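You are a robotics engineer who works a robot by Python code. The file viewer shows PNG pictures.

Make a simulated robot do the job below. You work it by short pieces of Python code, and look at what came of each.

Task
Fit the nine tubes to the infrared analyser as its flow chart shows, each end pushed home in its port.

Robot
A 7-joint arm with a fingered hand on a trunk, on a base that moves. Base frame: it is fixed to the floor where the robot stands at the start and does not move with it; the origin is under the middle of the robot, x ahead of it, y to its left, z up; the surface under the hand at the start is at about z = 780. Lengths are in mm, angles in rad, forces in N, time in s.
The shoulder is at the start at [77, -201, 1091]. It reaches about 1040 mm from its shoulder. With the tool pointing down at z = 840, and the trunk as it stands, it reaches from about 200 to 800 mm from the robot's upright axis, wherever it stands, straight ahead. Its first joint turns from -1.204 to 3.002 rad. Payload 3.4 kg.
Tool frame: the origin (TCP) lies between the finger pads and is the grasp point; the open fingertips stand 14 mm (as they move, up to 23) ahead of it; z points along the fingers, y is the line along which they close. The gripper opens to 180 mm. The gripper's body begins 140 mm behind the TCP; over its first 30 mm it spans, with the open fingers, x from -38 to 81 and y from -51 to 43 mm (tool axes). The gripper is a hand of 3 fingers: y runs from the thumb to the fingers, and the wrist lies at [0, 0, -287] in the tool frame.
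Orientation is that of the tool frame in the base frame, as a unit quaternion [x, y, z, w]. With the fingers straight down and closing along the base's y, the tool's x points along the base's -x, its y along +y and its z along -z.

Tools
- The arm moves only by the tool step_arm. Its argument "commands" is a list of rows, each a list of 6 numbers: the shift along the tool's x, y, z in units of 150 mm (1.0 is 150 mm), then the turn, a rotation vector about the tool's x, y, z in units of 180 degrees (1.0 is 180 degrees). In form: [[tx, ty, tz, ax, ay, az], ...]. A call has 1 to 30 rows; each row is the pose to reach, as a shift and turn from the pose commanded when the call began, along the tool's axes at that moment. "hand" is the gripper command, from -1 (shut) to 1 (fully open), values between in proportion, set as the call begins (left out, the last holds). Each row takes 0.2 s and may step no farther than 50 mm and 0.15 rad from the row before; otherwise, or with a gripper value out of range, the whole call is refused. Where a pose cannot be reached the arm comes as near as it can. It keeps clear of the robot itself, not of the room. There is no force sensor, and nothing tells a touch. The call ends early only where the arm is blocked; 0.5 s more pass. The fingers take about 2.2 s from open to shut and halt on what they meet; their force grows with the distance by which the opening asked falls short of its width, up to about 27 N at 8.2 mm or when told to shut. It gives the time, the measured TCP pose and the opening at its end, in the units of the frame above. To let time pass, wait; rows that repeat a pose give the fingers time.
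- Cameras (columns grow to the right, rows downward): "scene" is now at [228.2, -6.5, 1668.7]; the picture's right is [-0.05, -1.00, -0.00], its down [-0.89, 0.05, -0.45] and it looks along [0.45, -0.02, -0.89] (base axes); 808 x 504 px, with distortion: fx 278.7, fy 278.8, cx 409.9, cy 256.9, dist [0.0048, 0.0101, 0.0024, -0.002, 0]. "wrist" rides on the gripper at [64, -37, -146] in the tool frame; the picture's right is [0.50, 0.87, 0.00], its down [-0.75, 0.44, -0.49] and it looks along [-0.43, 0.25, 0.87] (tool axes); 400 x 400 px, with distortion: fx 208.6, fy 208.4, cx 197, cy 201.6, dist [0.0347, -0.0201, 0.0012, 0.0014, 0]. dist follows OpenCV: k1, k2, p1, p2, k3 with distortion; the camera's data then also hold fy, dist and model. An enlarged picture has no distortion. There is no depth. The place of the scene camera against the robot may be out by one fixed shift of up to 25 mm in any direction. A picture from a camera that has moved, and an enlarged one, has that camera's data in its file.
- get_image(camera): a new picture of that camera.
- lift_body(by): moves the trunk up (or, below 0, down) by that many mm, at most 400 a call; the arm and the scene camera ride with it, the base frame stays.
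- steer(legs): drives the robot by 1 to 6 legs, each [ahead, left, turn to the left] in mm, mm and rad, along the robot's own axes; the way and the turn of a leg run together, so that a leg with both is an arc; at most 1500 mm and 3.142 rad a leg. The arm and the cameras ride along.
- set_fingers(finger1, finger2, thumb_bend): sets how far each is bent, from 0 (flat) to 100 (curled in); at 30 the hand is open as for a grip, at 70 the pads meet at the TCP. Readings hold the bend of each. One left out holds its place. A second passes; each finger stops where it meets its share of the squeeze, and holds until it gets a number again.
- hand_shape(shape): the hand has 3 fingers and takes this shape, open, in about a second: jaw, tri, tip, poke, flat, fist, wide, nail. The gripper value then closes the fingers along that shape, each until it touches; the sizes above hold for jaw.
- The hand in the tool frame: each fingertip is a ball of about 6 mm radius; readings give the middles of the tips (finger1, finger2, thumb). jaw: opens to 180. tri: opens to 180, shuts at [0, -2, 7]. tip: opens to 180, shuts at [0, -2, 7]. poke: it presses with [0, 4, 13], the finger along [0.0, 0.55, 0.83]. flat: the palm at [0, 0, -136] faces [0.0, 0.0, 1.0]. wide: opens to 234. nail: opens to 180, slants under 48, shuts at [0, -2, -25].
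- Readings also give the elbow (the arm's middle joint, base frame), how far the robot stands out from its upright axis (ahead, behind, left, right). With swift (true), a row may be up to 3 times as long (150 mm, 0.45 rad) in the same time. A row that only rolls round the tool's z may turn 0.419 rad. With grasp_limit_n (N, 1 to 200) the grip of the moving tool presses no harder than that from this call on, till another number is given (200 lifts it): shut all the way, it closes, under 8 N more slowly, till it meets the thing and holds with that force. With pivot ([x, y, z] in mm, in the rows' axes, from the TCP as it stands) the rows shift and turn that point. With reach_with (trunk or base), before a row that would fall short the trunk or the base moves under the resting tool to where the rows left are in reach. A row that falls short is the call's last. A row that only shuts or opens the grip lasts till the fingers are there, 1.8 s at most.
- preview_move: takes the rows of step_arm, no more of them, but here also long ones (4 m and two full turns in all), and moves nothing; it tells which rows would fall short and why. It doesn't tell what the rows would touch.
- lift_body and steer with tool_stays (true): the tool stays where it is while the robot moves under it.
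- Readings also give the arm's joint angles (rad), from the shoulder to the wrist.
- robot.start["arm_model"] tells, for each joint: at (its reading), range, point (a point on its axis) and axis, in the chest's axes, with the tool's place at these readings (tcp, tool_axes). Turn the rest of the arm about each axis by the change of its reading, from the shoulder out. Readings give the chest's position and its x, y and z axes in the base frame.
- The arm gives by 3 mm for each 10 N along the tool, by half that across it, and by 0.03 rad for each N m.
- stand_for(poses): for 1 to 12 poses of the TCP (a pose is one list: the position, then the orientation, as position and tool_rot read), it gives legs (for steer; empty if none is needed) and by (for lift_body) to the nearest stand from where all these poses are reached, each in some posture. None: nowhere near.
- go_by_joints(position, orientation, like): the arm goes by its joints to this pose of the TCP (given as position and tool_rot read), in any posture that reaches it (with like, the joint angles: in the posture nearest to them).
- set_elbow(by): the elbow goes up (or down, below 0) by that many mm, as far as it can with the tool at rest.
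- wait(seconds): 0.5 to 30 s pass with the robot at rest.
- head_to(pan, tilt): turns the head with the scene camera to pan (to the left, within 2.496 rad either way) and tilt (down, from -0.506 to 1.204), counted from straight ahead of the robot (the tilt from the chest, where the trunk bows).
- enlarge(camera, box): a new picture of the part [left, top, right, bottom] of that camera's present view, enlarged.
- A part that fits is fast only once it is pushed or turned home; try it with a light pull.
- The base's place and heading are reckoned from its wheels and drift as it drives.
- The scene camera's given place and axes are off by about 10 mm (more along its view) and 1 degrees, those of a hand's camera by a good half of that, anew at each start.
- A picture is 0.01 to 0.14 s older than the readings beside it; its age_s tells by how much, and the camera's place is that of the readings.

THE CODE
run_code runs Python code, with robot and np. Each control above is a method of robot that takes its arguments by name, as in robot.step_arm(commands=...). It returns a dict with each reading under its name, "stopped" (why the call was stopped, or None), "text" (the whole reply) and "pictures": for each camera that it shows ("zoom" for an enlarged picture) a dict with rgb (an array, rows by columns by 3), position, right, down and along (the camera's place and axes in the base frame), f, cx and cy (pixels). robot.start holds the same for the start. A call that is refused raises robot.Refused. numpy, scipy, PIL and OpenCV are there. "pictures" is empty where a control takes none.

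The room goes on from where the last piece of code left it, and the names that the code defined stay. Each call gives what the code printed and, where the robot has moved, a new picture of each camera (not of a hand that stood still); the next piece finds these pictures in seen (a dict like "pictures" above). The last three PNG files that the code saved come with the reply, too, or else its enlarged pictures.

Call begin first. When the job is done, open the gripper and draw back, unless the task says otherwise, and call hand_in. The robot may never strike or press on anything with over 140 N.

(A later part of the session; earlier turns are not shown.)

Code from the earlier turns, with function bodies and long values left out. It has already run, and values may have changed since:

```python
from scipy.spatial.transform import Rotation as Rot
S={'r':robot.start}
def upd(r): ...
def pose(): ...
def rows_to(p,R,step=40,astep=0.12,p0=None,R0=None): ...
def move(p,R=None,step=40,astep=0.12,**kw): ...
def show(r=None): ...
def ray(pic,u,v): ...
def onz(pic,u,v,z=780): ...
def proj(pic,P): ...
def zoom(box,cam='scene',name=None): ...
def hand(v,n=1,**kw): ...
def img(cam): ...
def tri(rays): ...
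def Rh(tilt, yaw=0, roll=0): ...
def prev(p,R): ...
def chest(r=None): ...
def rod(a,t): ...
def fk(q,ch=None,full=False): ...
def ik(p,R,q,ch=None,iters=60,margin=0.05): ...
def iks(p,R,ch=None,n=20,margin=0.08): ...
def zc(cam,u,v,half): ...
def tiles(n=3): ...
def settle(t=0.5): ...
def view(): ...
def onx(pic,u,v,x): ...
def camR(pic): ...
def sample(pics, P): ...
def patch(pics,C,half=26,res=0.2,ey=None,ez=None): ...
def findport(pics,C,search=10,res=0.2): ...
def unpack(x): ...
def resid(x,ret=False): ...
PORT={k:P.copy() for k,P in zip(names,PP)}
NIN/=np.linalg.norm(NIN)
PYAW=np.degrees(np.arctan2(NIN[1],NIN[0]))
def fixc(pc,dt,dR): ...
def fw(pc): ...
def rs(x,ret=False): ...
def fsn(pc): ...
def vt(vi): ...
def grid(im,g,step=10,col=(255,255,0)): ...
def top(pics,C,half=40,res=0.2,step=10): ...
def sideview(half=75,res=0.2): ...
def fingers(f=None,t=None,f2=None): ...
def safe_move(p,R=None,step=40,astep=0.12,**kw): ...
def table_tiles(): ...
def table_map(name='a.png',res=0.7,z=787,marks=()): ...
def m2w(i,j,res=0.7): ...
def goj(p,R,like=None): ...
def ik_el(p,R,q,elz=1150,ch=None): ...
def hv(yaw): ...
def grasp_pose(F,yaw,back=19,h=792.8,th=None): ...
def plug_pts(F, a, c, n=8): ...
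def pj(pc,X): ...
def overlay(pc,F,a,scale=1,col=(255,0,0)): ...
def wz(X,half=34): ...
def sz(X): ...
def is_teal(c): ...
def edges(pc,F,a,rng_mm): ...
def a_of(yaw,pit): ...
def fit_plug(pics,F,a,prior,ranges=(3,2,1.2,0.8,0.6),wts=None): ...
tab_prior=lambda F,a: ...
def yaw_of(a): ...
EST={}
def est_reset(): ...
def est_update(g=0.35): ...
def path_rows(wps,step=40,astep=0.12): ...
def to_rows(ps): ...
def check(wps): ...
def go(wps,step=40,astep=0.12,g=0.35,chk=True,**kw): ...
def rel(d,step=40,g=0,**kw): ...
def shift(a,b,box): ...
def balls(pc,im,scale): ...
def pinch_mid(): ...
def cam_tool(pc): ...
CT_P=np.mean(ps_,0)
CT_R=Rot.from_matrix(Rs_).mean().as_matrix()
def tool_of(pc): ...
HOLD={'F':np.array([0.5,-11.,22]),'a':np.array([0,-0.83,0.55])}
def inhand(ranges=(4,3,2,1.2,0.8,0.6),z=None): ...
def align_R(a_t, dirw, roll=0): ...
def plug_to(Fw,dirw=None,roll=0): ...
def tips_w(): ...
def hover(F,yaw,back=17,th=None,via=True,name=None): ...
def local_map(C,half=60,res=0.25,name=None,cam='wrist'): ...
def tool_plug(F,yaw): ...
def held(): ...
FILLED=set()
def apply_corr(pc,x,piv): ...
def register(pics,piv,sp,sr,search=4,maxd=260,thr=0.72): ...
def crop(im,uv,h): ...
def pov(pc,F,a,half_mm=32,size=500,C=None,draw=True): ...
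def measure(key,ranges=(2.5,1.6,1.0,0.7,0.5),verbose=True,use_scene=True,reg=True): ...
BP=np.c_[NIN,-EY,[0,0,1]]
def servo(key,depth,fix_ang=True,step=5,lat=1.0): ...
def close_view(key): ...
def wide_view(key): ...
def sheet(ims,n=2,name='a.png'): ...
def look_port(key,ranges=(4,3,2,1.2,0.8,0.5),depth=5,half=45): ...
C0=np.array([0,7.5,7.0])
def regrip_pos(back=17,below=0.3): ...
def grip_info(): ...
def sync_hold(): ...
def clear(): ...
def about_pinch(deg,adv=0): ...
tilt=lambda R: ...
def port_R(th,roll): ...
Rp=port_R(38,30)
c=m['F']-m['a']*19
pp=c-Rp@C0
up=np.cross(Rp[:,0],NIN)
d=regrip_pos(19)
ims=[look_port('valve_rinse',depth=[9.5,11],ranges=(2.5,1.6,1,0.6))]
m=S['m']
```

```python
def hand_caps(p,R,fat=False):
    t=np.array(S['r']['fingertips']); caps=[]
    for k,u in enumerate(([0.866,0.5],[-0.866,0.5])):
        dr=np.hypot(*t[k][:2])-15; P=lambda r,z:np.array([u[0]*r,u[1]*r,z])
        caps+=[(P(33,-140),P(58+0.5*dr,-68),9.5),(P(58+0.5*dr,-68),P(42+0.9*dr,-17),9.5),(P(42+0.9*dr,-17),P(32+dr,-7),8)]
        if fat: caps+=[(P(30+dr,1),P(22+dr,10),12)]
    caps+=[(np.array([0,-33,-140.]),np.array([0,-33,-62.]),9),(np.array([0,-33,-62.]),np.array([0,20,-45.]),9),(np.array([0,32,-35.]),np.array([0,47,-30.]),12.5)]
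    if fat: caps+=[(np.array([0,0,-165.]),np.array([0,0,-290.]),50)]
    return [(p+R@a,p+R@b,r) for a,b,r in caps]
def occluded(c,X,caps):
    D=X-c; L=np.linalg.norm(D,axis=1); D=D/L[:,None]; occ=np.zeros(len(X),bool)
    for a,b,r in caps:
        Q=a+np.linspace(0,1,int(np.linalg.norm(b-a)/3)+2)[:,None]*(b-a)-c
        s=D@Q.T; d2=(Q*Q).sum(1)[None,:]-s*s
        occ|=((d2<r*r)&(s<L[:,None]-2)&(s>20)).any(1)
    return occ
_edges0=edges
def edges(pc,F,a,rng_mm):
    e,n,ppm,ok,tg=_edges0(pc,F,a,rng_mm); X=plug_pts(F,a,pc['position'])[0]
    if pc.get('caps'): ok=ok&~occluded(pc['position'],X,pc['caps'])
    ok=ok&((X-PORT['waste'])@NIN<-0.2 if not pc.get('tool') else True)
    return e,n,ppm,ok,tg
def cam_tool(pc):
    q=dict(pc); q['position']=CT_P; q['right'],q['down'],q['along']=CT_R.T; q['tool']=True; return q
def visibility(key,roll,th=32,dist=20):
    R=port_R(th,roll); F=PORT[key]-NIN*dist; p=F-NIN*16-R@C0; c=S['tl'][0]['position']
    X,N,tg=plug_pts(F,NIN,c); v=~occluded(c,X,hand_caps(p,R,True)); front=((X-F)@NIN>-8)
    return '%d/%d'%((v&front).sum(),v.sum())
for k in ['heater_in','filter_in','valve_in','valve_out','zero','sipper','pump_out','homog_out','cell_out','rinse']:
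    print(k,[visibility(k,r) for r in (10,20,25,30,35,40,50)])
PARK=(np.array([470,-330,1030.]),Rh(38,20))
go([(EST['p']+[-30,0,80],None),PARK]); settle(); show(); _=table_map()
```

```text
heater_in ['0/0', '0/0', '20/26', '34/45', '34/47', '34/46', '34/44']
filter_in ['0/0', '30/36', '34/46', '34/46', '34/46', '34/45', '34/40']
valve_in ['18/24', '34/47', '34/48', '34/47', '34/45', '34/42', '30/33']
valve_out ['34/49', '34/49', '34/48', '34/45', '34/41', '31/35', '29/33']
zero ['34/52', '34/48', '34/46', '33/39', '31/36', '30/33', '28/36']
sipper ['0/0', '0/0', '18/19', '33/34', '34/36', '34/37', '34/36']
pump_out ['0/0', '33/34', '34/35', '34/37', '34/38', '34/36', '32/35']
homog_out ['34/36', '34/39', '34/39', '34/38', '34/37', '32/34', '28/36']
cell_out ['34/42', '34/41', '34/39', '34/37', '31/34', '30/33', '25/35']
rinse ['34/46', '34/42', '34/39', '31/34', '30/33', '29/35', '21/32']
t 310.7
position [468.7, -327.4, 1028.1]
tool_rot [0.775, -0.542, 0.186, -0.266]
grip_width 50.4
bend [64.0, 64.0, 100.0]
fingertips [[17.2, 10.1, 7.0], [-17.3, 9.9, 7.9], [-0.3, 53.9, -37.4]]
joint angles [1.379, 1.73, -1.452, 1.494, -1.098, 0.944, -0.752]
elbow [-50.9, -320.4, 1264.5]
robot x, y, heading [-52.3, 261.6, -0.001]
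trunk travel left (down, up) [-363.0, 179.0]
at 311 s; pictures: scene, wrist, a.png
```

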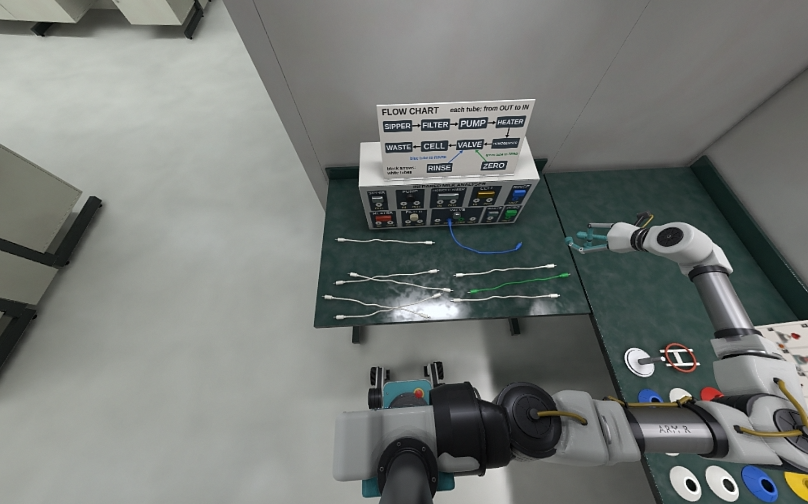

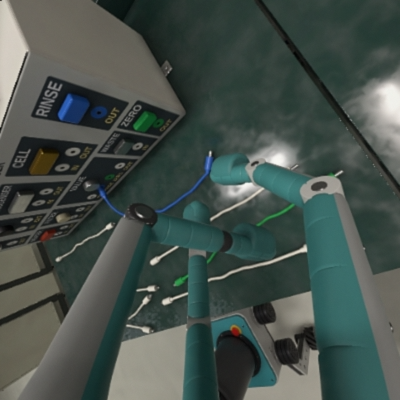

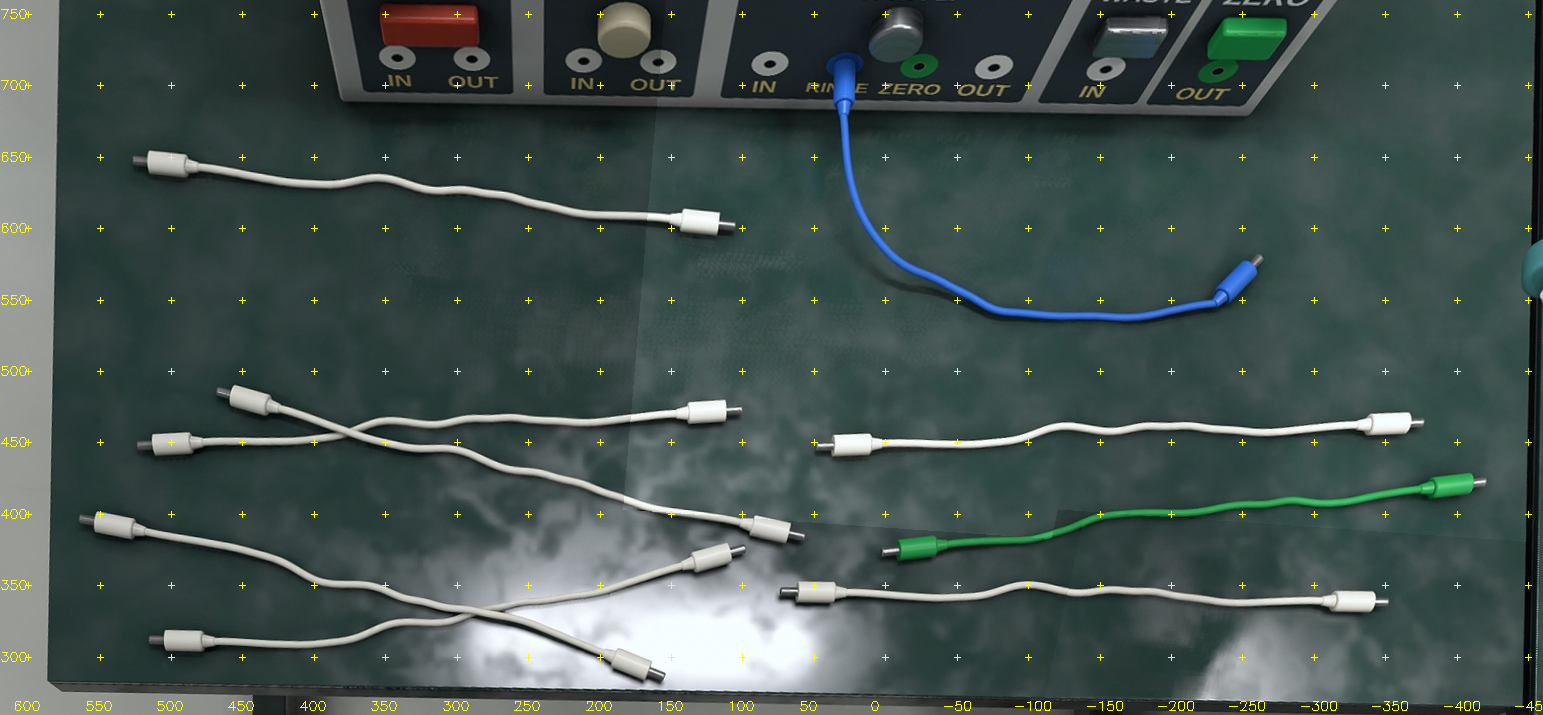

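```python
TH=38; SPH=C0.copy()
def hover(F,yaw,back=17.5,th=None,via=True,high=90):
    F=np.array(F,float); pg,Rg=grasp_pose(F,yaw,back,788.0,th)
    if abs(S['r']['bend'][0]-63)>0.6: fingers(63)
    wps=[(pg+[0,0,high],Rg),(pg+[0,0,24],Rg,25)] if via else [(pg+[0,0,24],Rg,25)]
    go(wps,g=0.5); settle(); est_update(0.3)
    z=wz(F-hv(yaw)*10,48); p,R=tool_of(z); z['caps']=hand_caps(p,R)
    prr=lambda F,a:np.array([(F[2]-787.7)/0.5,(a[2]-0.03)/0.03])
    best=None
    for dF,dy in (((0,0),0),((2.5,0),0),((-2.5,0),0),((0,2.5),0),((0,-2.5),0)):
        r_=fit_plug([z],F+hv(yaw)*dF[0]+hv(yaw+90)*dF[1],hv(yaw+dy),prr,ranges=(4,2.5,1.5,0.8,0.6))
        if best is None or r_[2][0][0]>best[2][0][0]: best=r_
        if best[2][0][0]>=54: break
    F2,a2,qq=best; S['hov']=pov(z,F2,a2,36,400,F2-a2*12)
    F2=EST['p']+EST['R']@R.T@(F2-p); a2=EST['R']@R.T@a2
    print('plug',F2,'yaw %.1f pitch %.1f'%(yaw_of(a2),np.degrees(np.arcsin(a2[2]))),qq,'moved',F2-F)
    if qq[0][0]<42: sheet([S['hov']]); raise RuntimeError('poor plug fit')
    return F2,a2
def inhand(ranges=(3,2,1.2,0.8,0.6),verbose=True):
    z=fw(zoom([155,140,240,225],'wrist')); zt=cam_tool(z); m=pinch_mid(); a0=HOLD['a'].copy()
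    def pr(F,a):
        d=m-F; d=d-a*(d@a)-HOLD['off']; return np.r_[d/np.array([0.5,0.5,0.5]),(a-a0)/0.08]
    F,a,qq=fit_plug([zt],HOLD['F'],HOLD['a'],pr,ranges); d=m-F; HOLD['q']=qq[0][0]
    if qq[0][0]>=30: HOLD['F'],HOLD['a']=F,a
    if verbose: print('inhand F',F,'a',a,'tilt %.1f'%np.degrees(np.arcsin(a[2])),'back %.1f'%(-d@a),'off',d-a*(d@a),qq,S['r']['fingertips'][:2])
    return pov(zt,F,a,36,400,F-a*12)
def held():
    t=np.array(S['r']['fingertips']); return np.linalg.norm(t[0]-t[1])>17.5
def pick(F,yaw,back=17.5,th=None,via=True,high=90,lim=11):
    F2,a2=hover(F,yaw,back,th,via,high); ims=[S['hov']]
    fingers(65.4); yw=yaw_of(a2)
    pg,Rg=grasp_pose(F2,yw,back,F2[2]-a2[2]*back+0.5,th)
    go([(pg+[0,0,5],Rg,8),(pg,Rg,2.5)],g=0,chk=False,grasp_limit_n=lim); settle()
    zt=cam_tool(fw(zoom([155,140,240,225],'wrist'))); Ft,at=EST['R'].T@(F2-EST['p']),EST['R'].T@a2; up=EST['R'].T@[0,0,1.]
    Ft2,at2,qq=fit_plug([zt],Ft,at,lambda F,a:np.r_[(F-Ft)@up/0.5,(a-at)@up/0.02],ranges=(2.5,1.5,0.8,0.6)); d=Ft2-Ft
    print('at table: shift',d,qq,'z %.1f/%.1f'%(S['r']['position'][2],EST['p'][2])); ims.append(pov(zt,Ft2,at2,36,400,Ft2-at2*12))
    if qq[0][0]>40 and abs(d[0])>1.0:
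        d=d-up*(d@up); rel(EST['R']@d); settle(); Ft2=Ft2-d
    fingers(69); 
    HOLD['F'],HOLD['a'],HOLD['off']=Ft2+np.array([0,-0.8,1.2]),at2,np.array([0,-0.4,-0.7])
    rel([0,0,16],step=6); settle(); ims.append(inhand()); S['pk']=ims
    if not held() or HOLD['q']<30: sheet(ims,3); raise RuntimeError('not held')
    return ims
def plug_now(): return EST['p']+EST['R']@HOLD['F'],EST['R']@HOLD['a']
def put(F,yaw):
    F=np.array([F[0],F[1],788.6]); p,R=plug_to(F,hv(yaw))
    go([(p+[0,0,14],R),(p+[0,0,1.0],R,4)],step=12,astep=0.06); fingers(63); rel([0,0,30],step=10,g=0.3)
F=m2w(1249,269); yaw=yaw_of(m2w(1260,257)-m2w(1222,297)); print(F,yaw)
ims=pick(F,yaw); put([492,-222],-88); settle(); sheet(ims,3,'b.png'); go([(EST['p']+[0,0,80],None),PARK]); _=table_map()
```

```text
[ 571.7 -254.3  787. ] -43.5311992856142
plug [ 570.37 -254.13  785.71] yaw -44.5 pitch -0.5 [(54, 56)] moved [-1.33  0.17 -1.29]
at table: shift [ 1.58  0.58 -0.44] [(59, 62)] z 798.1/796.5
inhand F [-9.68 -4.52 18.73] a [-0.35 -0.74  0.57] tilt 35.1 back 15.1 off [-1.14 -0.99 -1.97] [(42, 43)] [[4.2, -0.8, 5.8], [-15.3, 12.1, 10.4]]
at 337 s; pictures: scene, wrist, b.png, a.png
```

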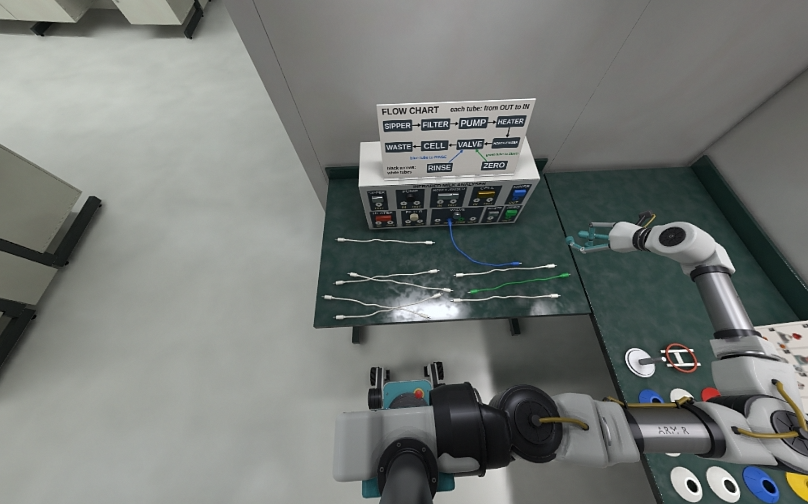

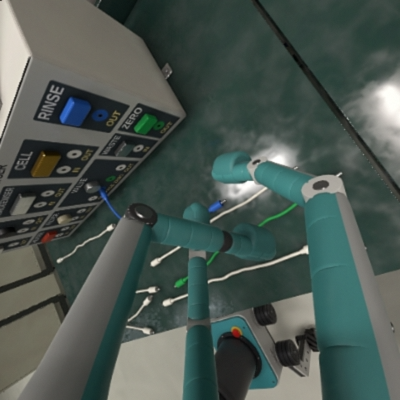

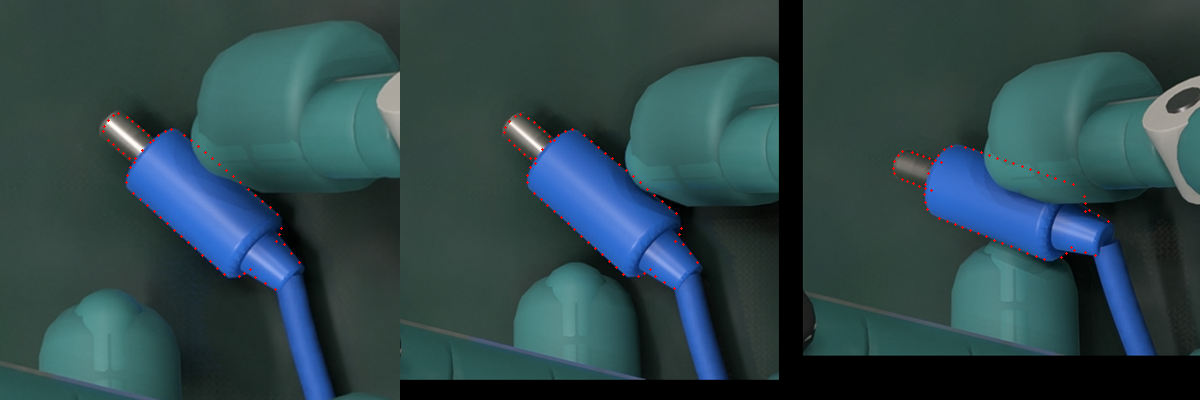

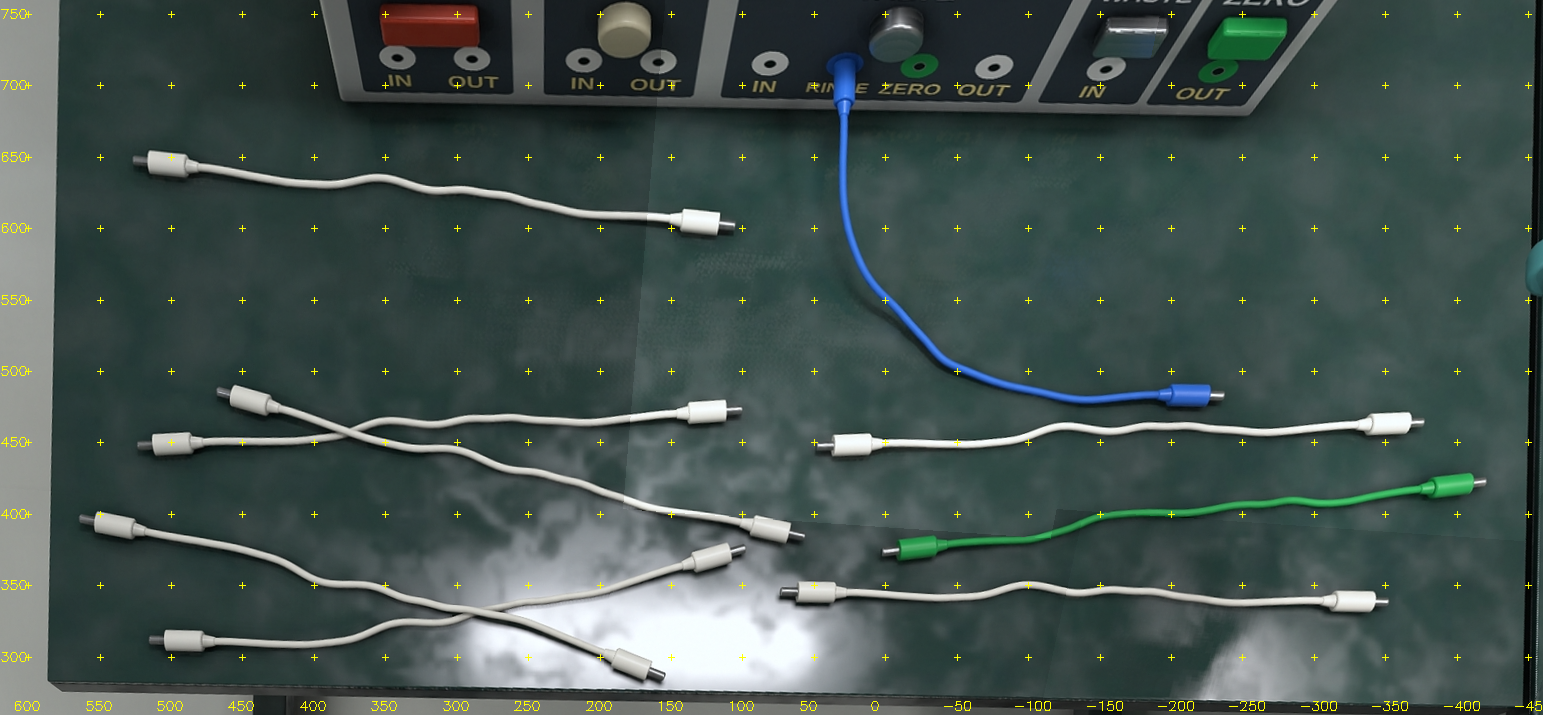

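```python
GH=788.4
def hover(F,yaw,back=17.5,th=None,via=True,high=90,zp=787.4):
    F=np.array(F,float); pg,Rg=grasp_pose(F,yaw,back,788.0,th)
    if abs(S['r']['bend'][0]-63)>0.6: fingers(63)
    wps=[(pg+[0,0,high],Rg),(pg+[0,0,24],Rg,25)] if via else [(pg+[0,0,24],Rg,25)]
    go(wps,g=0.5); settle(); est_update(0.3)
    z=wz(F-hv(yaw)*10,48); p,R=tool_of(z); z['caps']=hand_caps(p,R)
    prr=lambda F,a:np.array([(F[2]-a[2]*15-zp+0.3)/0.12,(a[2]-0.02)/0.02])
    best=None
    for dF,dy in (((0,0),0),((2.5,0),0),((-2.5,0),0),((0,2.5),0),((0,-2.5),0)):
        r_=fit_plug([z],F+hv(yaw)*dF[0]+hv(yaw+90)*dF[1],hv(yaw+dy),prr,ranges=(4,2.5,1.5,0.8,0.6))
        if best is None or r_[2][0][0]>best[2][0][0]: best=r_
        if best[2][0][0]>=54: break
    F2,a2,qq=best; S['hov']=pov(z,F2,a2,36,400,F2-a2*12)
    F2=EST['p']+EST['R']@R.T@(F2-p); a2=EST['R']@R.T@a2
    print('plug',F2,'yaw %.1f pitch %.1f'%(yaw_of(a2),np.degrees(np.arcsin(a2[2]))),qq,'moved',F2-F)
    if qq[0][0]<42: sheet([S['hov']]); raise RuntimeError('poor plug fit')
    return F2,a2
GB=[155,140,240,225]
def defl(z0,z): return shift(z0,z,(290,75,380,150)),shift(z0,z,(140,320,230,360))
def pick(F,yaw,back=17.5,th=None,via=True,high=90,lim=11):
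    F2,a2=hover(F,yaw,back,th,via,high); ims=[S['hov']]
    fingers(65.4); yw=yaw_of(a2)
    pg,Rg=grasp_pose(F2,yw,back,GH,th)
    go([(pg+[0,0,3.5],Rg,7)],g=0,chk=False,grasp_limit_n=lim); settle(); est_update(0.3)
    z0=fw(zoom(GB,'wrist')); zt=cam_tool(z0); Ft,at=EST['R'].T@(F2-EST['p']),EST['R'].T@a2; up=EST['R'].T@[0,0,1.]
    Ft2,at2,qq=fit_plug([zt],Ft,at,lambda F,a:np.r_[(F-Ft)@up/0.15,(a-at)@up/0.02],ranges=(2.5,1.5,0.8,0.6)); d=Ft2-Ft; d=d-up*(d@up)
    if qq[0][0]<40: d*=0
    ims.append(pov(zt,Ft2,at2,36,400,Ft2-at2*12))
    go([(pg+EST['R']@d*0.6,Rg,1.5)],g=0,chk=False); settle()
    for k in range(3):
        z=fw(zoom(GB,'wrist')); s1,s2=defl(z0,z); df=max(np.abs(s1).max(),np.abs(s2).max())
        print('at table: shift',d,qq,'z meas/cmd %.1f/%.1f'%(S['r']['position'][2],EST['p'][2]),'finger defl',s1,s2)
        if df<1.0: break
        rel([0,0,0.7]); settle()
    Ft=EST['R'].T@(F2+EST['R']@d*0.6-EST['p'])
    fingers(69)
    HOLD['F'],HOLD['a'],HOLD['off']=Ft+np.array([0,-0.8,1.2]),at2,np.array([0,-0.7,-1.2])
    rel([0,0,16],step=6); settle(); ims.append(inhand((4,3,2,1.2,0.8,0.6))); S['pk']=ims
    t=np.array(S['r']['fingertips'])
    if not held() or HOLD['q']<30: sheet(ims,3); raise RuntimeError('not held')
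    if abs(t[0][1]-t[1][1])>5 or abs(t[0][0]+t[1][0])>6: sheet(ims,3); raise RuntimeError('skewed grip')
    return ims
def aim(key,dist,dz=0,roll=30,nose=2):
    R=port_R(0,roll); dirw=Rot.from_rotvec(R[:,0]*np.radians(nose)).as_matrix()@NIN
    R=Rot.from_rotvec(R[:,0]*np.radians(nose)).as_matrix()@align_R(HOLD['a'],NIN,roll)
    return PORT[key]-NIN*dist+[0,0,dz]-R@(HOLD['F']+11*HOLD['a']),R
F=m2w(1473,484); yaw=yaw_of(m2w(1486,482)-m2w(1425,489)); print(F,yaw)
ims=pick(F,yaw); sheet(ims,3,'b.png')
```

```text
[ 421.2 -411.1  787. ] -83.45370921670602
plug [ 420.75 -406.73  786.58] yaw -83.4 pitch 0.6 [(55, 57)] moved [-0.45  4.37 -0.42]
at table: shift [-0.44 -0.01  0.01] [(58, 59)] z meas/cmd 798.1/798.5 finger defl [-11.39   2.52] [2.94 0.96]
at table: shift [-0.44 -0.01  0.01] [(58, 59)] z meas/cmd 800.1/799.2 finger defl [-1.94  0.16] [-2.   -1.74]
at table: shift [-0.44 -0.01  0.01] [(58, 59)] z meas/cmd 800.1/799.9 finger defl [-1.92  0.1 ] [-2.   -1.73]
inhand F [ 1.73 -5.73 21.06] a [ 0.03 -0.79  0.61] tilt 37.8 back 17.1 off [-0.6  -2.08 -2.65] [(44, 51)] [[10.8, 7.2, 9.3], [-9.4, 4.1, 6.6]]
at 353 s; pictures: scene, wrist, b.png
```

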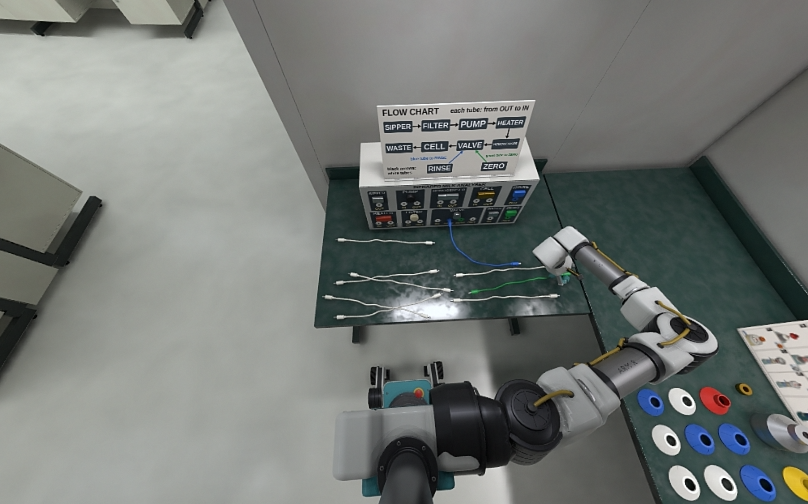

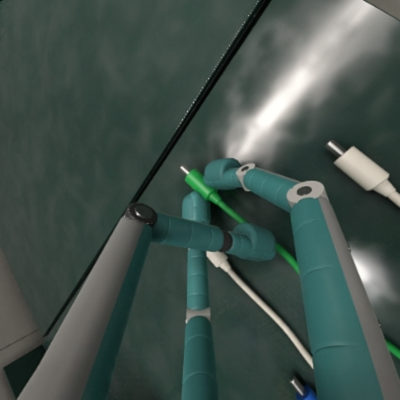

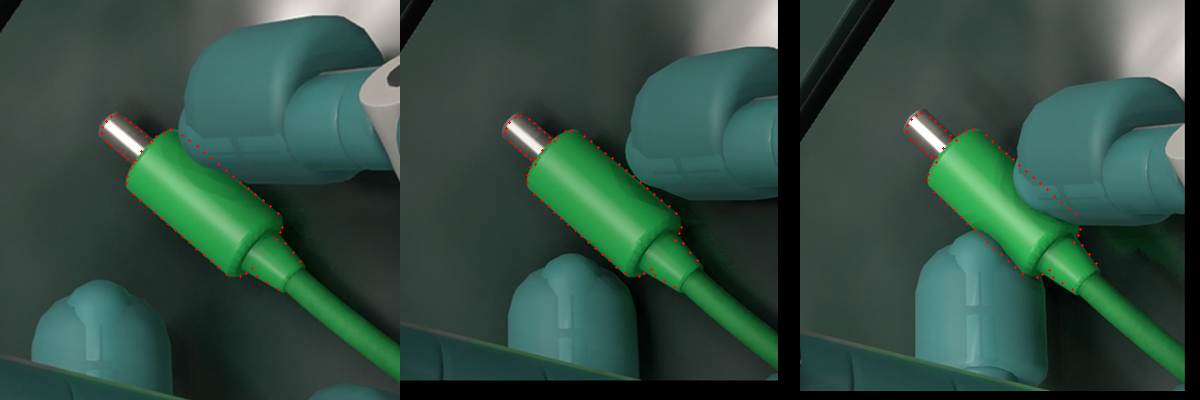

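```python
rel([0,0,-15.5],step=5); Fw,aw=plug_now(); fingers(63); rel([0,0,14],step=7,g=0.3)
GH=788.8
def pick(F,yaw,back=17.5,th=None,via=True,high=90,lim=11):
    F2,a2=hover(F,yaw,back,th,via,high); ims=[S['hov']]
    fingers(65.5); yw=yaw_of(a2)
    pg,Rg=grasp_pose(F2,yw,back,GH,th)
    go([(pg+[0,0,3.5],Rg,7)],g=0,chk=False,grasp_limit_n=lim); settle(); est_update(0.3)
    z0=fw(zoom(GB,'wrist')); zt=cam_tool(z0); Ft,at=EST['R'].T@(F2-EST['p']),EST['R'].T@a2; up=EST['R'].T@[0,0,1.]
    Ft2,at2,qq=fit_plug([zt],Ft,at,lambda F,a:np.r_[(F-Ft)@up/0.15,(a-at)@up/0.02],ranges=(2.5,1.5,0.8,0.6)); d=Ft2-Ft; d=d-up*(d@up)
    if qq[0][0]<40: d*=0
    ims.append(pov(zt,Ft2,at2,36,400,Ft2-at2*12))
    go([(pg+EST['R']@d*0.6,Rg,1.5)],g=0,chk=False); settle()
    for k in range(3):
        z=fw(zoom(GB,'wrist')); s1,s2=defl(z0,z); df=max(np.abs(s1).max(),np.abs(s2).max())
        print('at table: shift',d,qq,'z meas/cmd %.1f/%.1f'%(S['r']['position'][2],EST['p'][2]),'finger defl',s1,s2)
        if df<4.5 or k==2: break
        rel([0,0,0.5]); settle()
    Ft=EST['R'].T@(F2+EST['R']@d*0.6-EST['p'])
    fingers(69)
    HOLD['F'],HOLD['a'],HOLD['off']=Ft+np.array([0,-0.8,1.2]),at2,np.array([0,-0.9,-1.3])
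    rel([0,0,16],step=6); settle(); ims.append(inhand((4,3,2,1.2,0.8,0.6))); S['pk']=ims
    t=np.array(S['r']['fingertips'])
    if not held() or HOLD['q']<30: sheet(ims,3); raise RuntimeError('not held')
    if abs(t[0][1]-t[1][1])>5 or abs(t[0][0]+t[1][0])>6: sheet(ims,3); raise RuntimeError('skewed grip')
    return ims
Fw[2]=787.4
ims=pick(Fw,yaw_of(aw),via=False); sheet(ims,3,'b.png')
```

```text
plug [ 420.66 -408.78  786.2 ] yaw -85.5 pitch 0.6 [(62, 63)] moved [ 1.19 -0.3  -1.2 ]
at table: shift [-0.39  0.4  -0.31] [(55, 60)] z meas/cmd 799.8/798.9 finger defl [-0.11  0.09] [ 0.03 -0.  ]
inhand F [ 1.51 -5.3  19.11] a [ 0.02 -0.8   0.6 ] tilt 36.8 back 15.9 off [-0.68 -1.46 -1.93] [(47, 50)] [[11.1, 7.2, 7.5], [-10.1, 4.8, 7.8]]
at 364 s; pictures: scene, wrist, b.png
```

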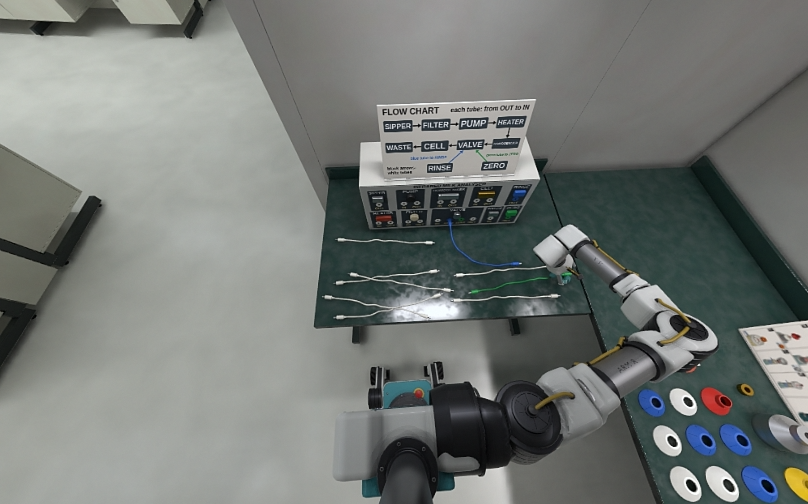

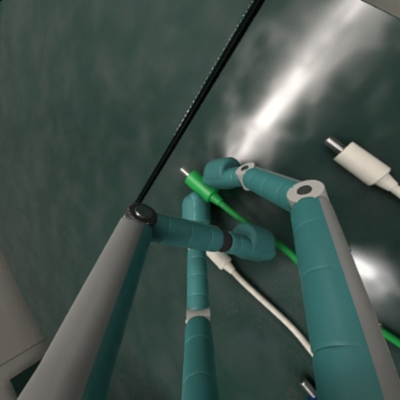

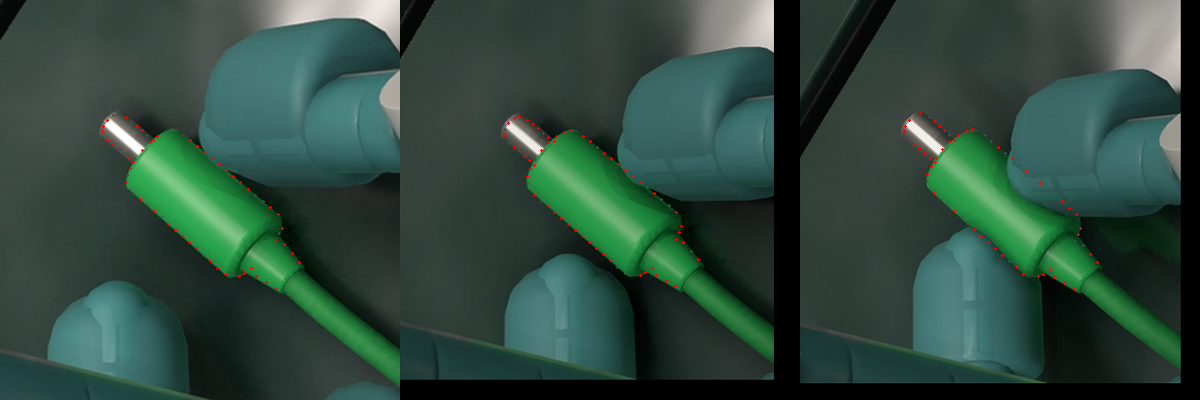

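```python
def carry(wps,step=12,astep=0.06):
    txt=check(wps)
    if 'every row' not in txt: raise RuntimeError(txt)
    ims=[]
    for w in wps:
        go([w],step=step,astep=astep,chk=False); settle()
        if not held(): raise RuntimeError('dropped')
    return ims
def measure(key,ranges=(2.5,1.6,1.0,0.7,0.5),verbose=True,starts=(0,),tight=True):
    port=PORT[key]; w0=fw(img('wrist')); p,R=tool_of(w0)
    Fw=p+R@HOLD['F']; uv=proj(w0,Fw-R@HOLD['a']*9)
    zf=fw(zc('wrist',uv[0],uv[1],42)); zwide=fw(zoom([50,30,270,250],'wrist'))
    (zf,zwide),xw,tw=register([zf,zwide],port,0.8,0.002,maxd=170)
    p,R=tool_of(zf)
    zs=sz(port+[-15,0,20]); (zs,),xs_,ts=register([zs],port,3,0.002,search=5,maxd=330); pics=[zf,zs]
    zf['caps']=zs['caps']=hand_caps(p,R)
    m=p+R@pinch_mid(); F0=p+R@HOLD['F']; a0=R@HOLD['a']
    def pr(F,a):
        d=m-F; d=R.T@(d-a*(d@a))-HOLD['off']; return np.r_[d/(np.array([0.7,0.8,0.8]) if tight else 2.0),(a-a0)/0.1]
    best=None
    for s in starts:
        r_=fit_plug(pics,F0-NIN*s,a0,pr,ranges,wts=[1,0.7]); sc=r_[2][0][0]+r_[2][1][0]
        if best is None or sc>best[0]: best=(sc,r_)
    F,a,qq=best[1]
    tip=F+a*11; e=BP.T@(tip-port); ang=np.degrees((BP.T@a)[1:]); d=m-F; off=R.T@(d-a*(d@a))
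    HOLD['F'],HOLD['a']=R.T@(F-p),R.T@a; HOLD['off']=0.6*HOLD['off']+0.4*off
    if verbose: print('tip(in,left,up)',e,'ang',ang,qq,'tilt %.0f back %.1f'%(tilt(R),-d@a),'off',off,'|',tw[:16],'|',ts[:17])
    S['m']=dict(F=F,a=a,p=p,R=R,e=e,ang=ang,pics=pics,qq=qq,gap=(port-F)@NIN); S['mim']=np.hstack([pov(pc,F,a,28,400,F-a*6) for pc in pics])
    return e,ang
def servo(key,depth,fix_ang=True,step=5,lat=1.0,nose=0):
    m=S['m']; tip=m['F']+m['a']*11; tgt=PORT[key]+NIN*depth
    d=tgt-tip; d=NIN*(d@NIN)+lat*(d-NIN*(d@NIN))
    dirw=Rot.from_rotvec(m['R'][:,0]*np.radians(nose)).as_matrix()@NIN
    dR=Rot.from_rotvec(np.cross(m['a'],dirw)*float(fix_ang)).as_matrix()
    tipE=EST['p']+EST['R']@(HOLD['F']+11*HOLD['a'])
    go([(tipE+d+dR@(EST['p']-tipE),dR@EST['R'])],step=step,astep=0.04,g=0,chk=False); settle()
key='zero'
carry([plug_to([450,-385,870],hv(-78)),plug_to([540,-310,885],hv(-45)),aim(key,55,20,roll=15)]); ims=[inhand()]
carry([aim(key,22)]); measure(key,(4,3,2,1.2,0.7,0.5)); i1=S['mim']
servo(key,-10); measure(key); sheet([i1,S['mim']]); show()
```

```text
inhand F [ 1.9  -6.14 18.02] a [ 0.05 -0.87  0.5 ] tilt 29.7 back 15.7 off [-0.6  -1.51 -2.57] [(47, 50)] [[11.1, 7.2, 7.5], [-10.1, 4.8, 7.8]]
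tip(in,left,up) [-22.04   1.21   0.65] ang [-5.51  3.79] [(49, 52), (25, 28)] tilt 32 back 15.9 off [ 0.13 -2.11 -4.37] | 2 ports rms 0.04 | 7 ports rms 0.01 
tip(in,left,up) [-10.15  -1.75  -0.84] ang [-1.69 -0.68] [(45, 49), (23, 31)] tilt 25 back 16.1 off [ 0.63 -2.   -4.43] | 1 ports rms 0.01 | 7 ports rms 0.02 
t 378.2
position [646.1, -220.3, 841.7]
tool_rot [-0.65, 0.676, 0.023, 0.347]
grip_width 51.5
bend [67.0, 68.0, 100.0]
fingertips [[10.7, 8.3, 8.3], [-8.8, 4.4, 6.9], [-0.3, 53.9, -37.4]]
joint angles [1.134, 1.005, -1.499, 0.682, -0.689, 1.025, -0.689]
elbow [185.6, -245.7, 1155.6]
robot x, y, heading [-52.3, 261.6, -0.001]
trunk travel left (down, up) [-363.0, 179.0]
at 378 s; pictures: scene, wrist, a.png
```

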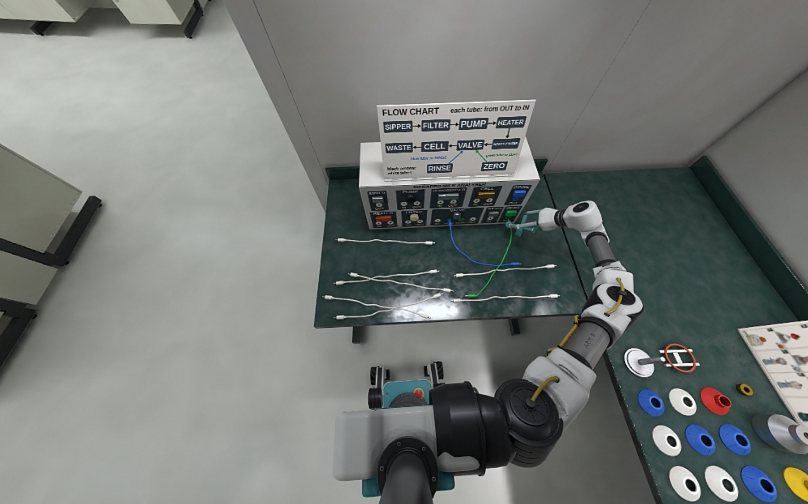

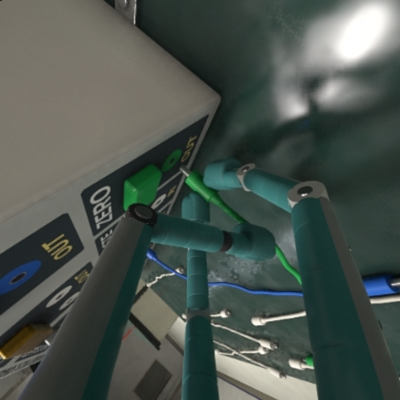

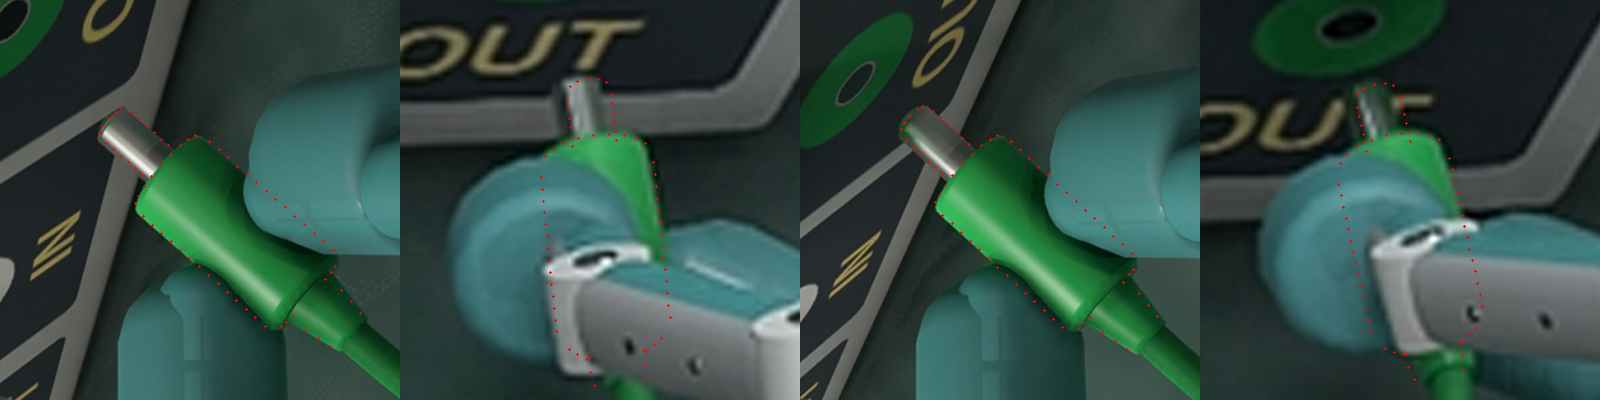

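```python
def peck(key,tries=6):
    ims=[]
    for k in range(tries):
        for j in range(4):
            e=S['m']['e']; lat=np.hypot(e[1],e[2])
            if j>0 and lat<0.5 and e[0]>-4.5: break
            servo(key,-3,fix_ang=False,lat=1.0 if lat>1.2 else 0.7); measure(key)
        ims.append(S['mim']); F0,a0=HOLD['F'].copy(),HOLD['a'].copy()
        servo(key,1.2,fix_ang=False,lat=0.5,step=1.1); e,ang=measure(key,starts=(0,2)); ims.append(S['mim'])
        if not held(): sheet(ims[-6:]); raise RuntimeError('dropped')
        if e[0]>0.1 and np.hypot(e[1],e[2])<1.8: print('ENTERED'); return ims
        if e[0]>-0.8 and np.hypot(e[1],e[2])<1.2:
            rel(NIN*1.5,step=1); settle(); e,ang=measure(key,starts=(0,1.5)); ims.append(S['mim'])
            if e[0]>0.3: print('ENTERED'); return ims
        print('blocked; retry'); rel(-NIN*4.5,step=2); settle(); HOLD['F'],HOLD['a']=F0,a0; measure(key,(3.5,2.5,1.6,1,0.7,0.5))
    sheet(ims[-6:]); raise RuntimeError('no entry')
servo(key,-5,fix_ang=False); measure(key)
ims=peck(key,3); sheet(ims[-6:])
```

```text
tip(in,left,up) [-4.22 -0.11  0.46] ang [-2.33  1.47] [(52, 55), (19, 26)] tilt 25 back 16.2 off [ 0.84 -2.22 -5.48] | 1 ports rms 0.01 | 7 ports rms 0.02 
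tip(in,left,up) [-3.41 -0.82  0.47] ang [-2.67  1.71] [(47, 51), (18, 23)] tilt 26 back 16.2 off [ 0.87 -2.18 -5.47] | 1 ports rms 0.00 | 7 ports rms 0.02 
tip(in,left,up) [-2.31  0.45 -0.02] ang [-2.01  1.23] [(50, 52), (18, 20)] tilt 25 back 16.1 off [ 0.85 -2.22 -5.37] | 1 ports rms 0.01 | 7 ports rms 0.02 
tip(in,left,up) [-0.71  1.4  -0.93] ang [ 1.2  -1.22] [(49, 49), (21, 24)] tilt 25 back 15.4 off [ 0.38 -2.08 -4.12] | 1 ports rms 0.00 | 7 ports rms 0.02 
blocked; retry
tip(in,left,up) [-3.55  0.49 -0.78] ang [-3.1   1.18] [(48, 49), (15, 22)] tilt 25 back 15.7 off [ 0.55 -2.02 -4.98] | 1 ports rms 0.00 | 7 ports rms 0.02 
tip(in,left,up) [-3.82 -0.48  0.35] ang [-3.5   1.58] [(50, 51), (14, 22)] tilt 26 back 15.7 off [ 0.53 -2.   -5.03] | 1 ports rms 0.01 | 7 ports rms 0.02 
tip(in,left,up) [-2.88  0.37  0.2 ] ang [-3.48  1.39] [(49, 49), (19, 22)] tilt 25 back 15.7 off [ 0.5  -1.96 -4.9 ] | 1 ports rms 0.01 | 7 ports rms 0.02 
tip(in,left,up) [ 0.59 -0.07  0.01] ang [-2.27  0.63] [(40, 43), (19, 20)] tilt 25 back 15.7 off [ 0.63 -2.1  -4.96] | 1 ports rms 0.01 | 7 ports rms 0.02 
ENTERED
at 389 s; pictures: scene, wrist, a.png
```

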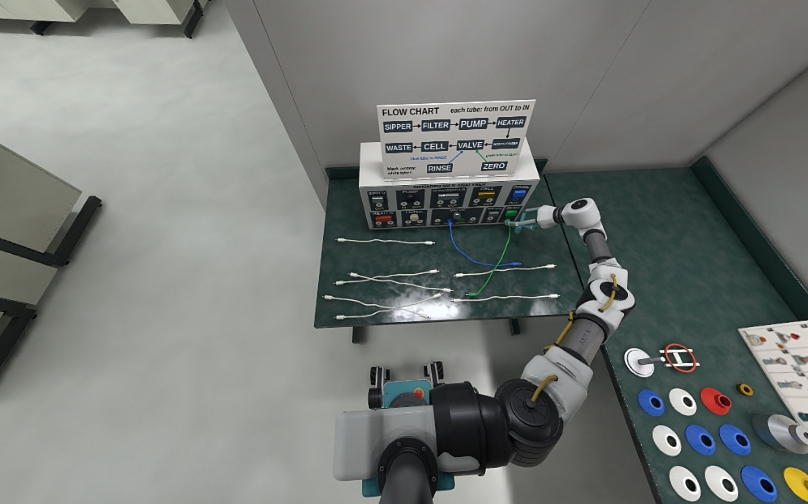

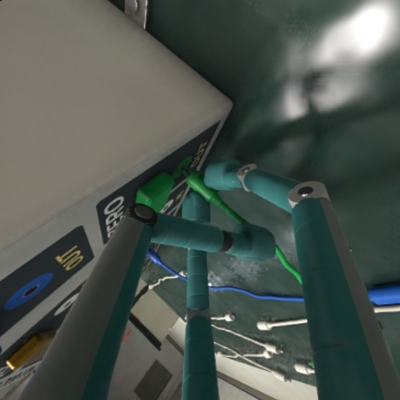

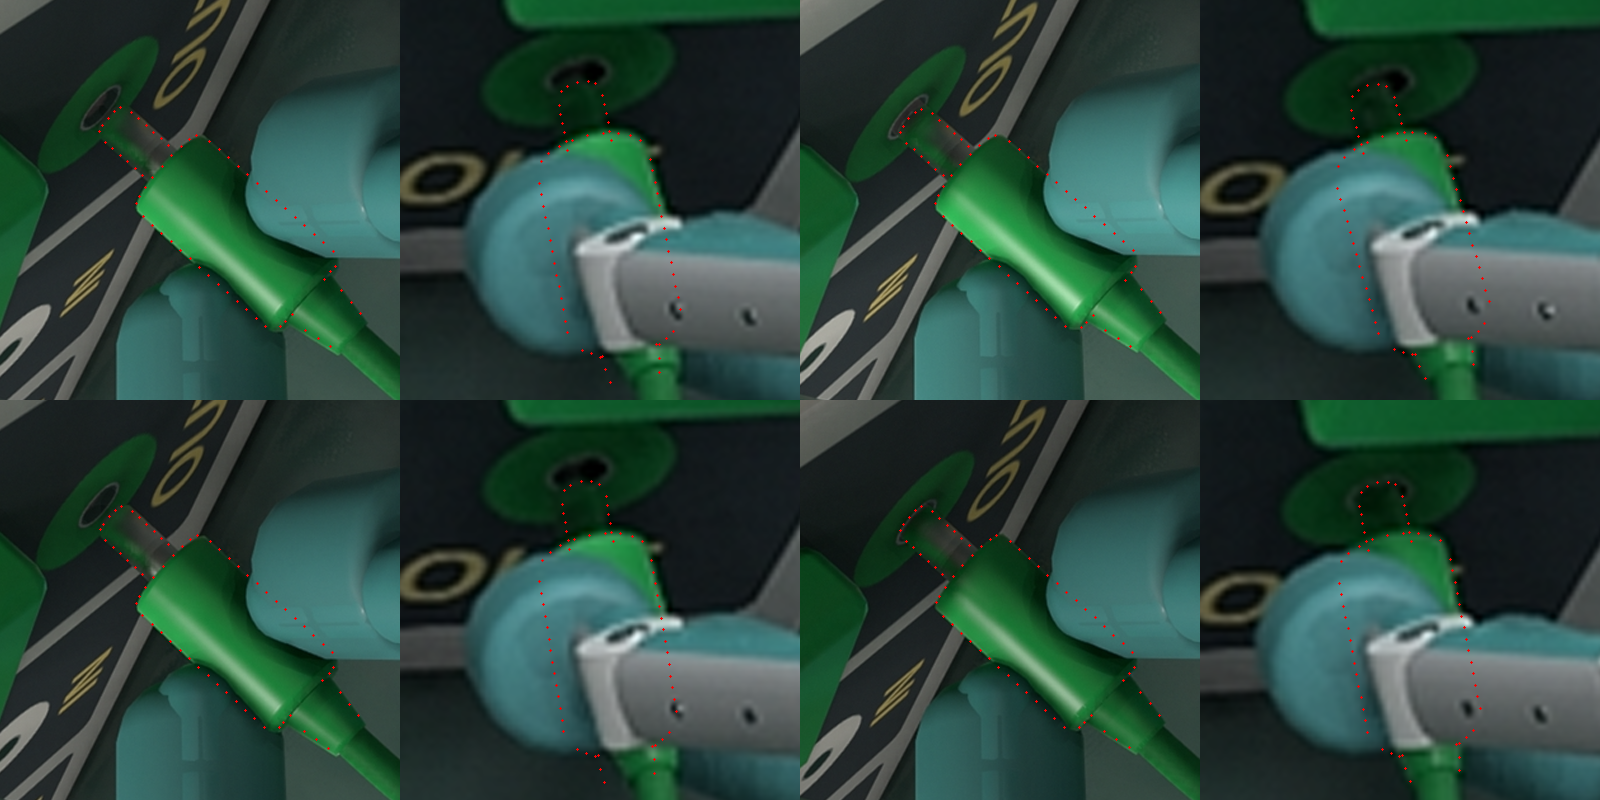

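```python
def look_port(key,ranges=(3,2,1.2,0.8,0.5),depth=5,half=45,droop=(0,),verbose=True):
    port=PORT[key]; zf=wz(port-NIN*18,half); zwide=fw(zoom([50,30,270,250],'wrist'))
    was=key in FILLED; FILLED.add(key)
    (zf,zwide),xw,tw=register([zf,zwide],port,0.8,0.002,maxd=170)
    zs=sz(port+[-15,0,20]); (zs,),xs_,ts=register([zs],port,3,0.002,search=5,maxd=330)
    if not was: FILLED.discard(key)
    p,R=tool_of(zf); zf['caps']=zs['caps']=hand_caps(p,R)
    def pr(F,a):
        X=F-a*((F-port)@NIN)/(a@NIN)-port; return np.r_[X/0.3,(a-NIN)/0.12]
    best=None
    for dp in np.atleast_1d(depth):
        for dr in droop:
            a0=NIN+np.array([0,0,np.tan(np.radians(dr))]); a0/=np.linalg.norm(a0)
            F,a,qq=fit_plug([zf,zs],port+a0*(dp-11),a0,pr,ranges,wts=[1,0.7])
            if best is None or qq[0][0]+qq[1][0]>best[2][0][0]+best[2][1][0]: best=(F,a,qq)
    F,a,qq=best; ang=np.degrees((BP.T@a)[1:])
    S['m']=dict(F=F,a=a,p=p,R=R,pics=[zf,zs],qq=qq,gap=(port-F)@NIN,ang=ang)
    if verbose: print('gap %.2f'%((port-F)@NIN),'F off',(BP.T@(F-port))[1:],'ang',ang,qq,'|',tw[:16],'|',ts[:17])
    return wide_view(key)
def slide_in(key,depth=9):
    d=depth-S['m']['e'][0]; lean=np.clip(31-tilt(EST['R']),0,5)
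    go([about_pinch(lean,d)],step=1.5,astep=0.02,g=0,chk=False); settle()
    ims=[look_port(key,depth=[depth-4,depth-2,depth])]; grip_info()
    fingers(64); settle(); ims.append(look_port(key,depth=[depth-4,depth-2,depth],droop=(5,)))
    return ims
def push_home(key,roll=30,th=38,over=4.5):
    ims=[]; m=S['m']; Rp=port_R(th,roll); up=np.cross(Rp[:,0],NIN)
    c=m['F']-m['a']*20; pw=c-Rp@C0+(EST['p']-m['p'])*0.5
    go([(pw,Rp)],step=3,astep=0.05,g=0.3,chk=True); settle()
    dp=11-m['gap']; ims.append(look_port(key,depth=[dp],droop=(m['ang'][1],))); d=regrip_pos(20,0.0); print('regrip corr',d)
    if np.linalg.norm(d)>6 or S['m']['qq'][0][0]<25: sheet(ims); raise RuntimeError('unsure of the plug')
    rel(d*0.8,grasp_limit_n=22); fingers(70); settle()
    dp=11-S['m']['gap']; ims.append(look_port(key,depth=[dp,min(11,dp+2.5)],droop=(2,))); grip_info()
    m=S['m']; c=m['F']-m['a']*18; latd=PORT[key]-c; latd-=NIN*(latd@NIN)
    if np.linalg.norm(latd)>5: sheet(ims); raise RuntimeError('odd offset')
    go([(EST['p']+latd*0.8+NIN*max(0,m['gap'])*0.5,None),(EST['p']+latd*0.8+NIN*(max(0,m['gap'])+over),None)],step=1.2,g=0,chk=False); settle()
    ims.append(look_port(key,depth=11,ranges=(2.5,1.6,1,0.6))); grip_info(); print('   arm give',BP.T@(S['m']['p']-EST['p']))
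    rel(-NIN*(over+0.5),step=1.5); settle(0.5)      # unload, ending in a slight pull
    fingers(64); settle(); ims.append(look_port(key,depth=[9,11],droop=(0,),ranges=(2.5,1.6,1,0.6)))
    ok=S['m']['gap']<0.8 and np.abs(S['m']['ang']).max()<2.2
    print('LATCHED' if ok else 'NOT LATCHED')
    return ims,ok
def retreat(key,up_mm=35,back=45):
    up=np.cross(EST['R'][:,0],NIN); FILLED.add(key)
    go([(EST['p']+up*20-NIN*8,None,7),(EST['p']+up*up_mm-NIN*back,None,15)],chk=False,g=0.5)
ims=slide_in(key); i2,ok=push_home(key); sheet(ims+i2)
```

```text
gap 1.83 F off [ 0.34 -0.19] ang [-1.9   0.43] [(29, 33), (12, 12)] | no ports | 7 ports rms 0.01 
   back 16.2 off [ 0.32 -2.34 -4.24] [[10.7, 8.3, 8.3], [-8.8, 4.4, 6.9]]
gap 2.45 F off [ 0.29 -0.44] ang [-4.55  3.69] [(48, 48), (14, 18)] | no ports | 7 ports rms 0.02 
gap 2.44 F off [ 0.29 -0.56] ang [-4.03  3.44] [(46, 46), (23, 29)] | no ports | 7 ports rms 0.01 
regrip corr [-1.06  0.23  0.26]
gap 0.39 F off [0.54 0.5 ] ang [-1.51  1.98] [(36, 37), (24, 25)] | no ports | 7 ports rms 0.01 
   back 19.2 off [ 0.06 -0.19 -0.27] [[9.9, 4.7, 9.6], [-11.4, 3.8, 9.7]]
gap 0.22 F off [-0.79 -1.29] ang [-0.84  0.8 ] [(34, 36), (15, 21)] | no ports | 7 ports rms 0.02 
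   back 18.2 off [-0.56 -0.38 -0.51] [[8.7, 5.3, 9.0], [-12.9, 5.5, 10.1]]
   arm give [-3.51 -4.8   0.17]
gap 0.18 F off [0.32 0.74] ang [ 0.08 -0.31] [(41, 42), (31, 36)] | no ports | 7 ports rms 0.01 
LATCHED
at 402 s; pictures: scene, wrist, a.png
```

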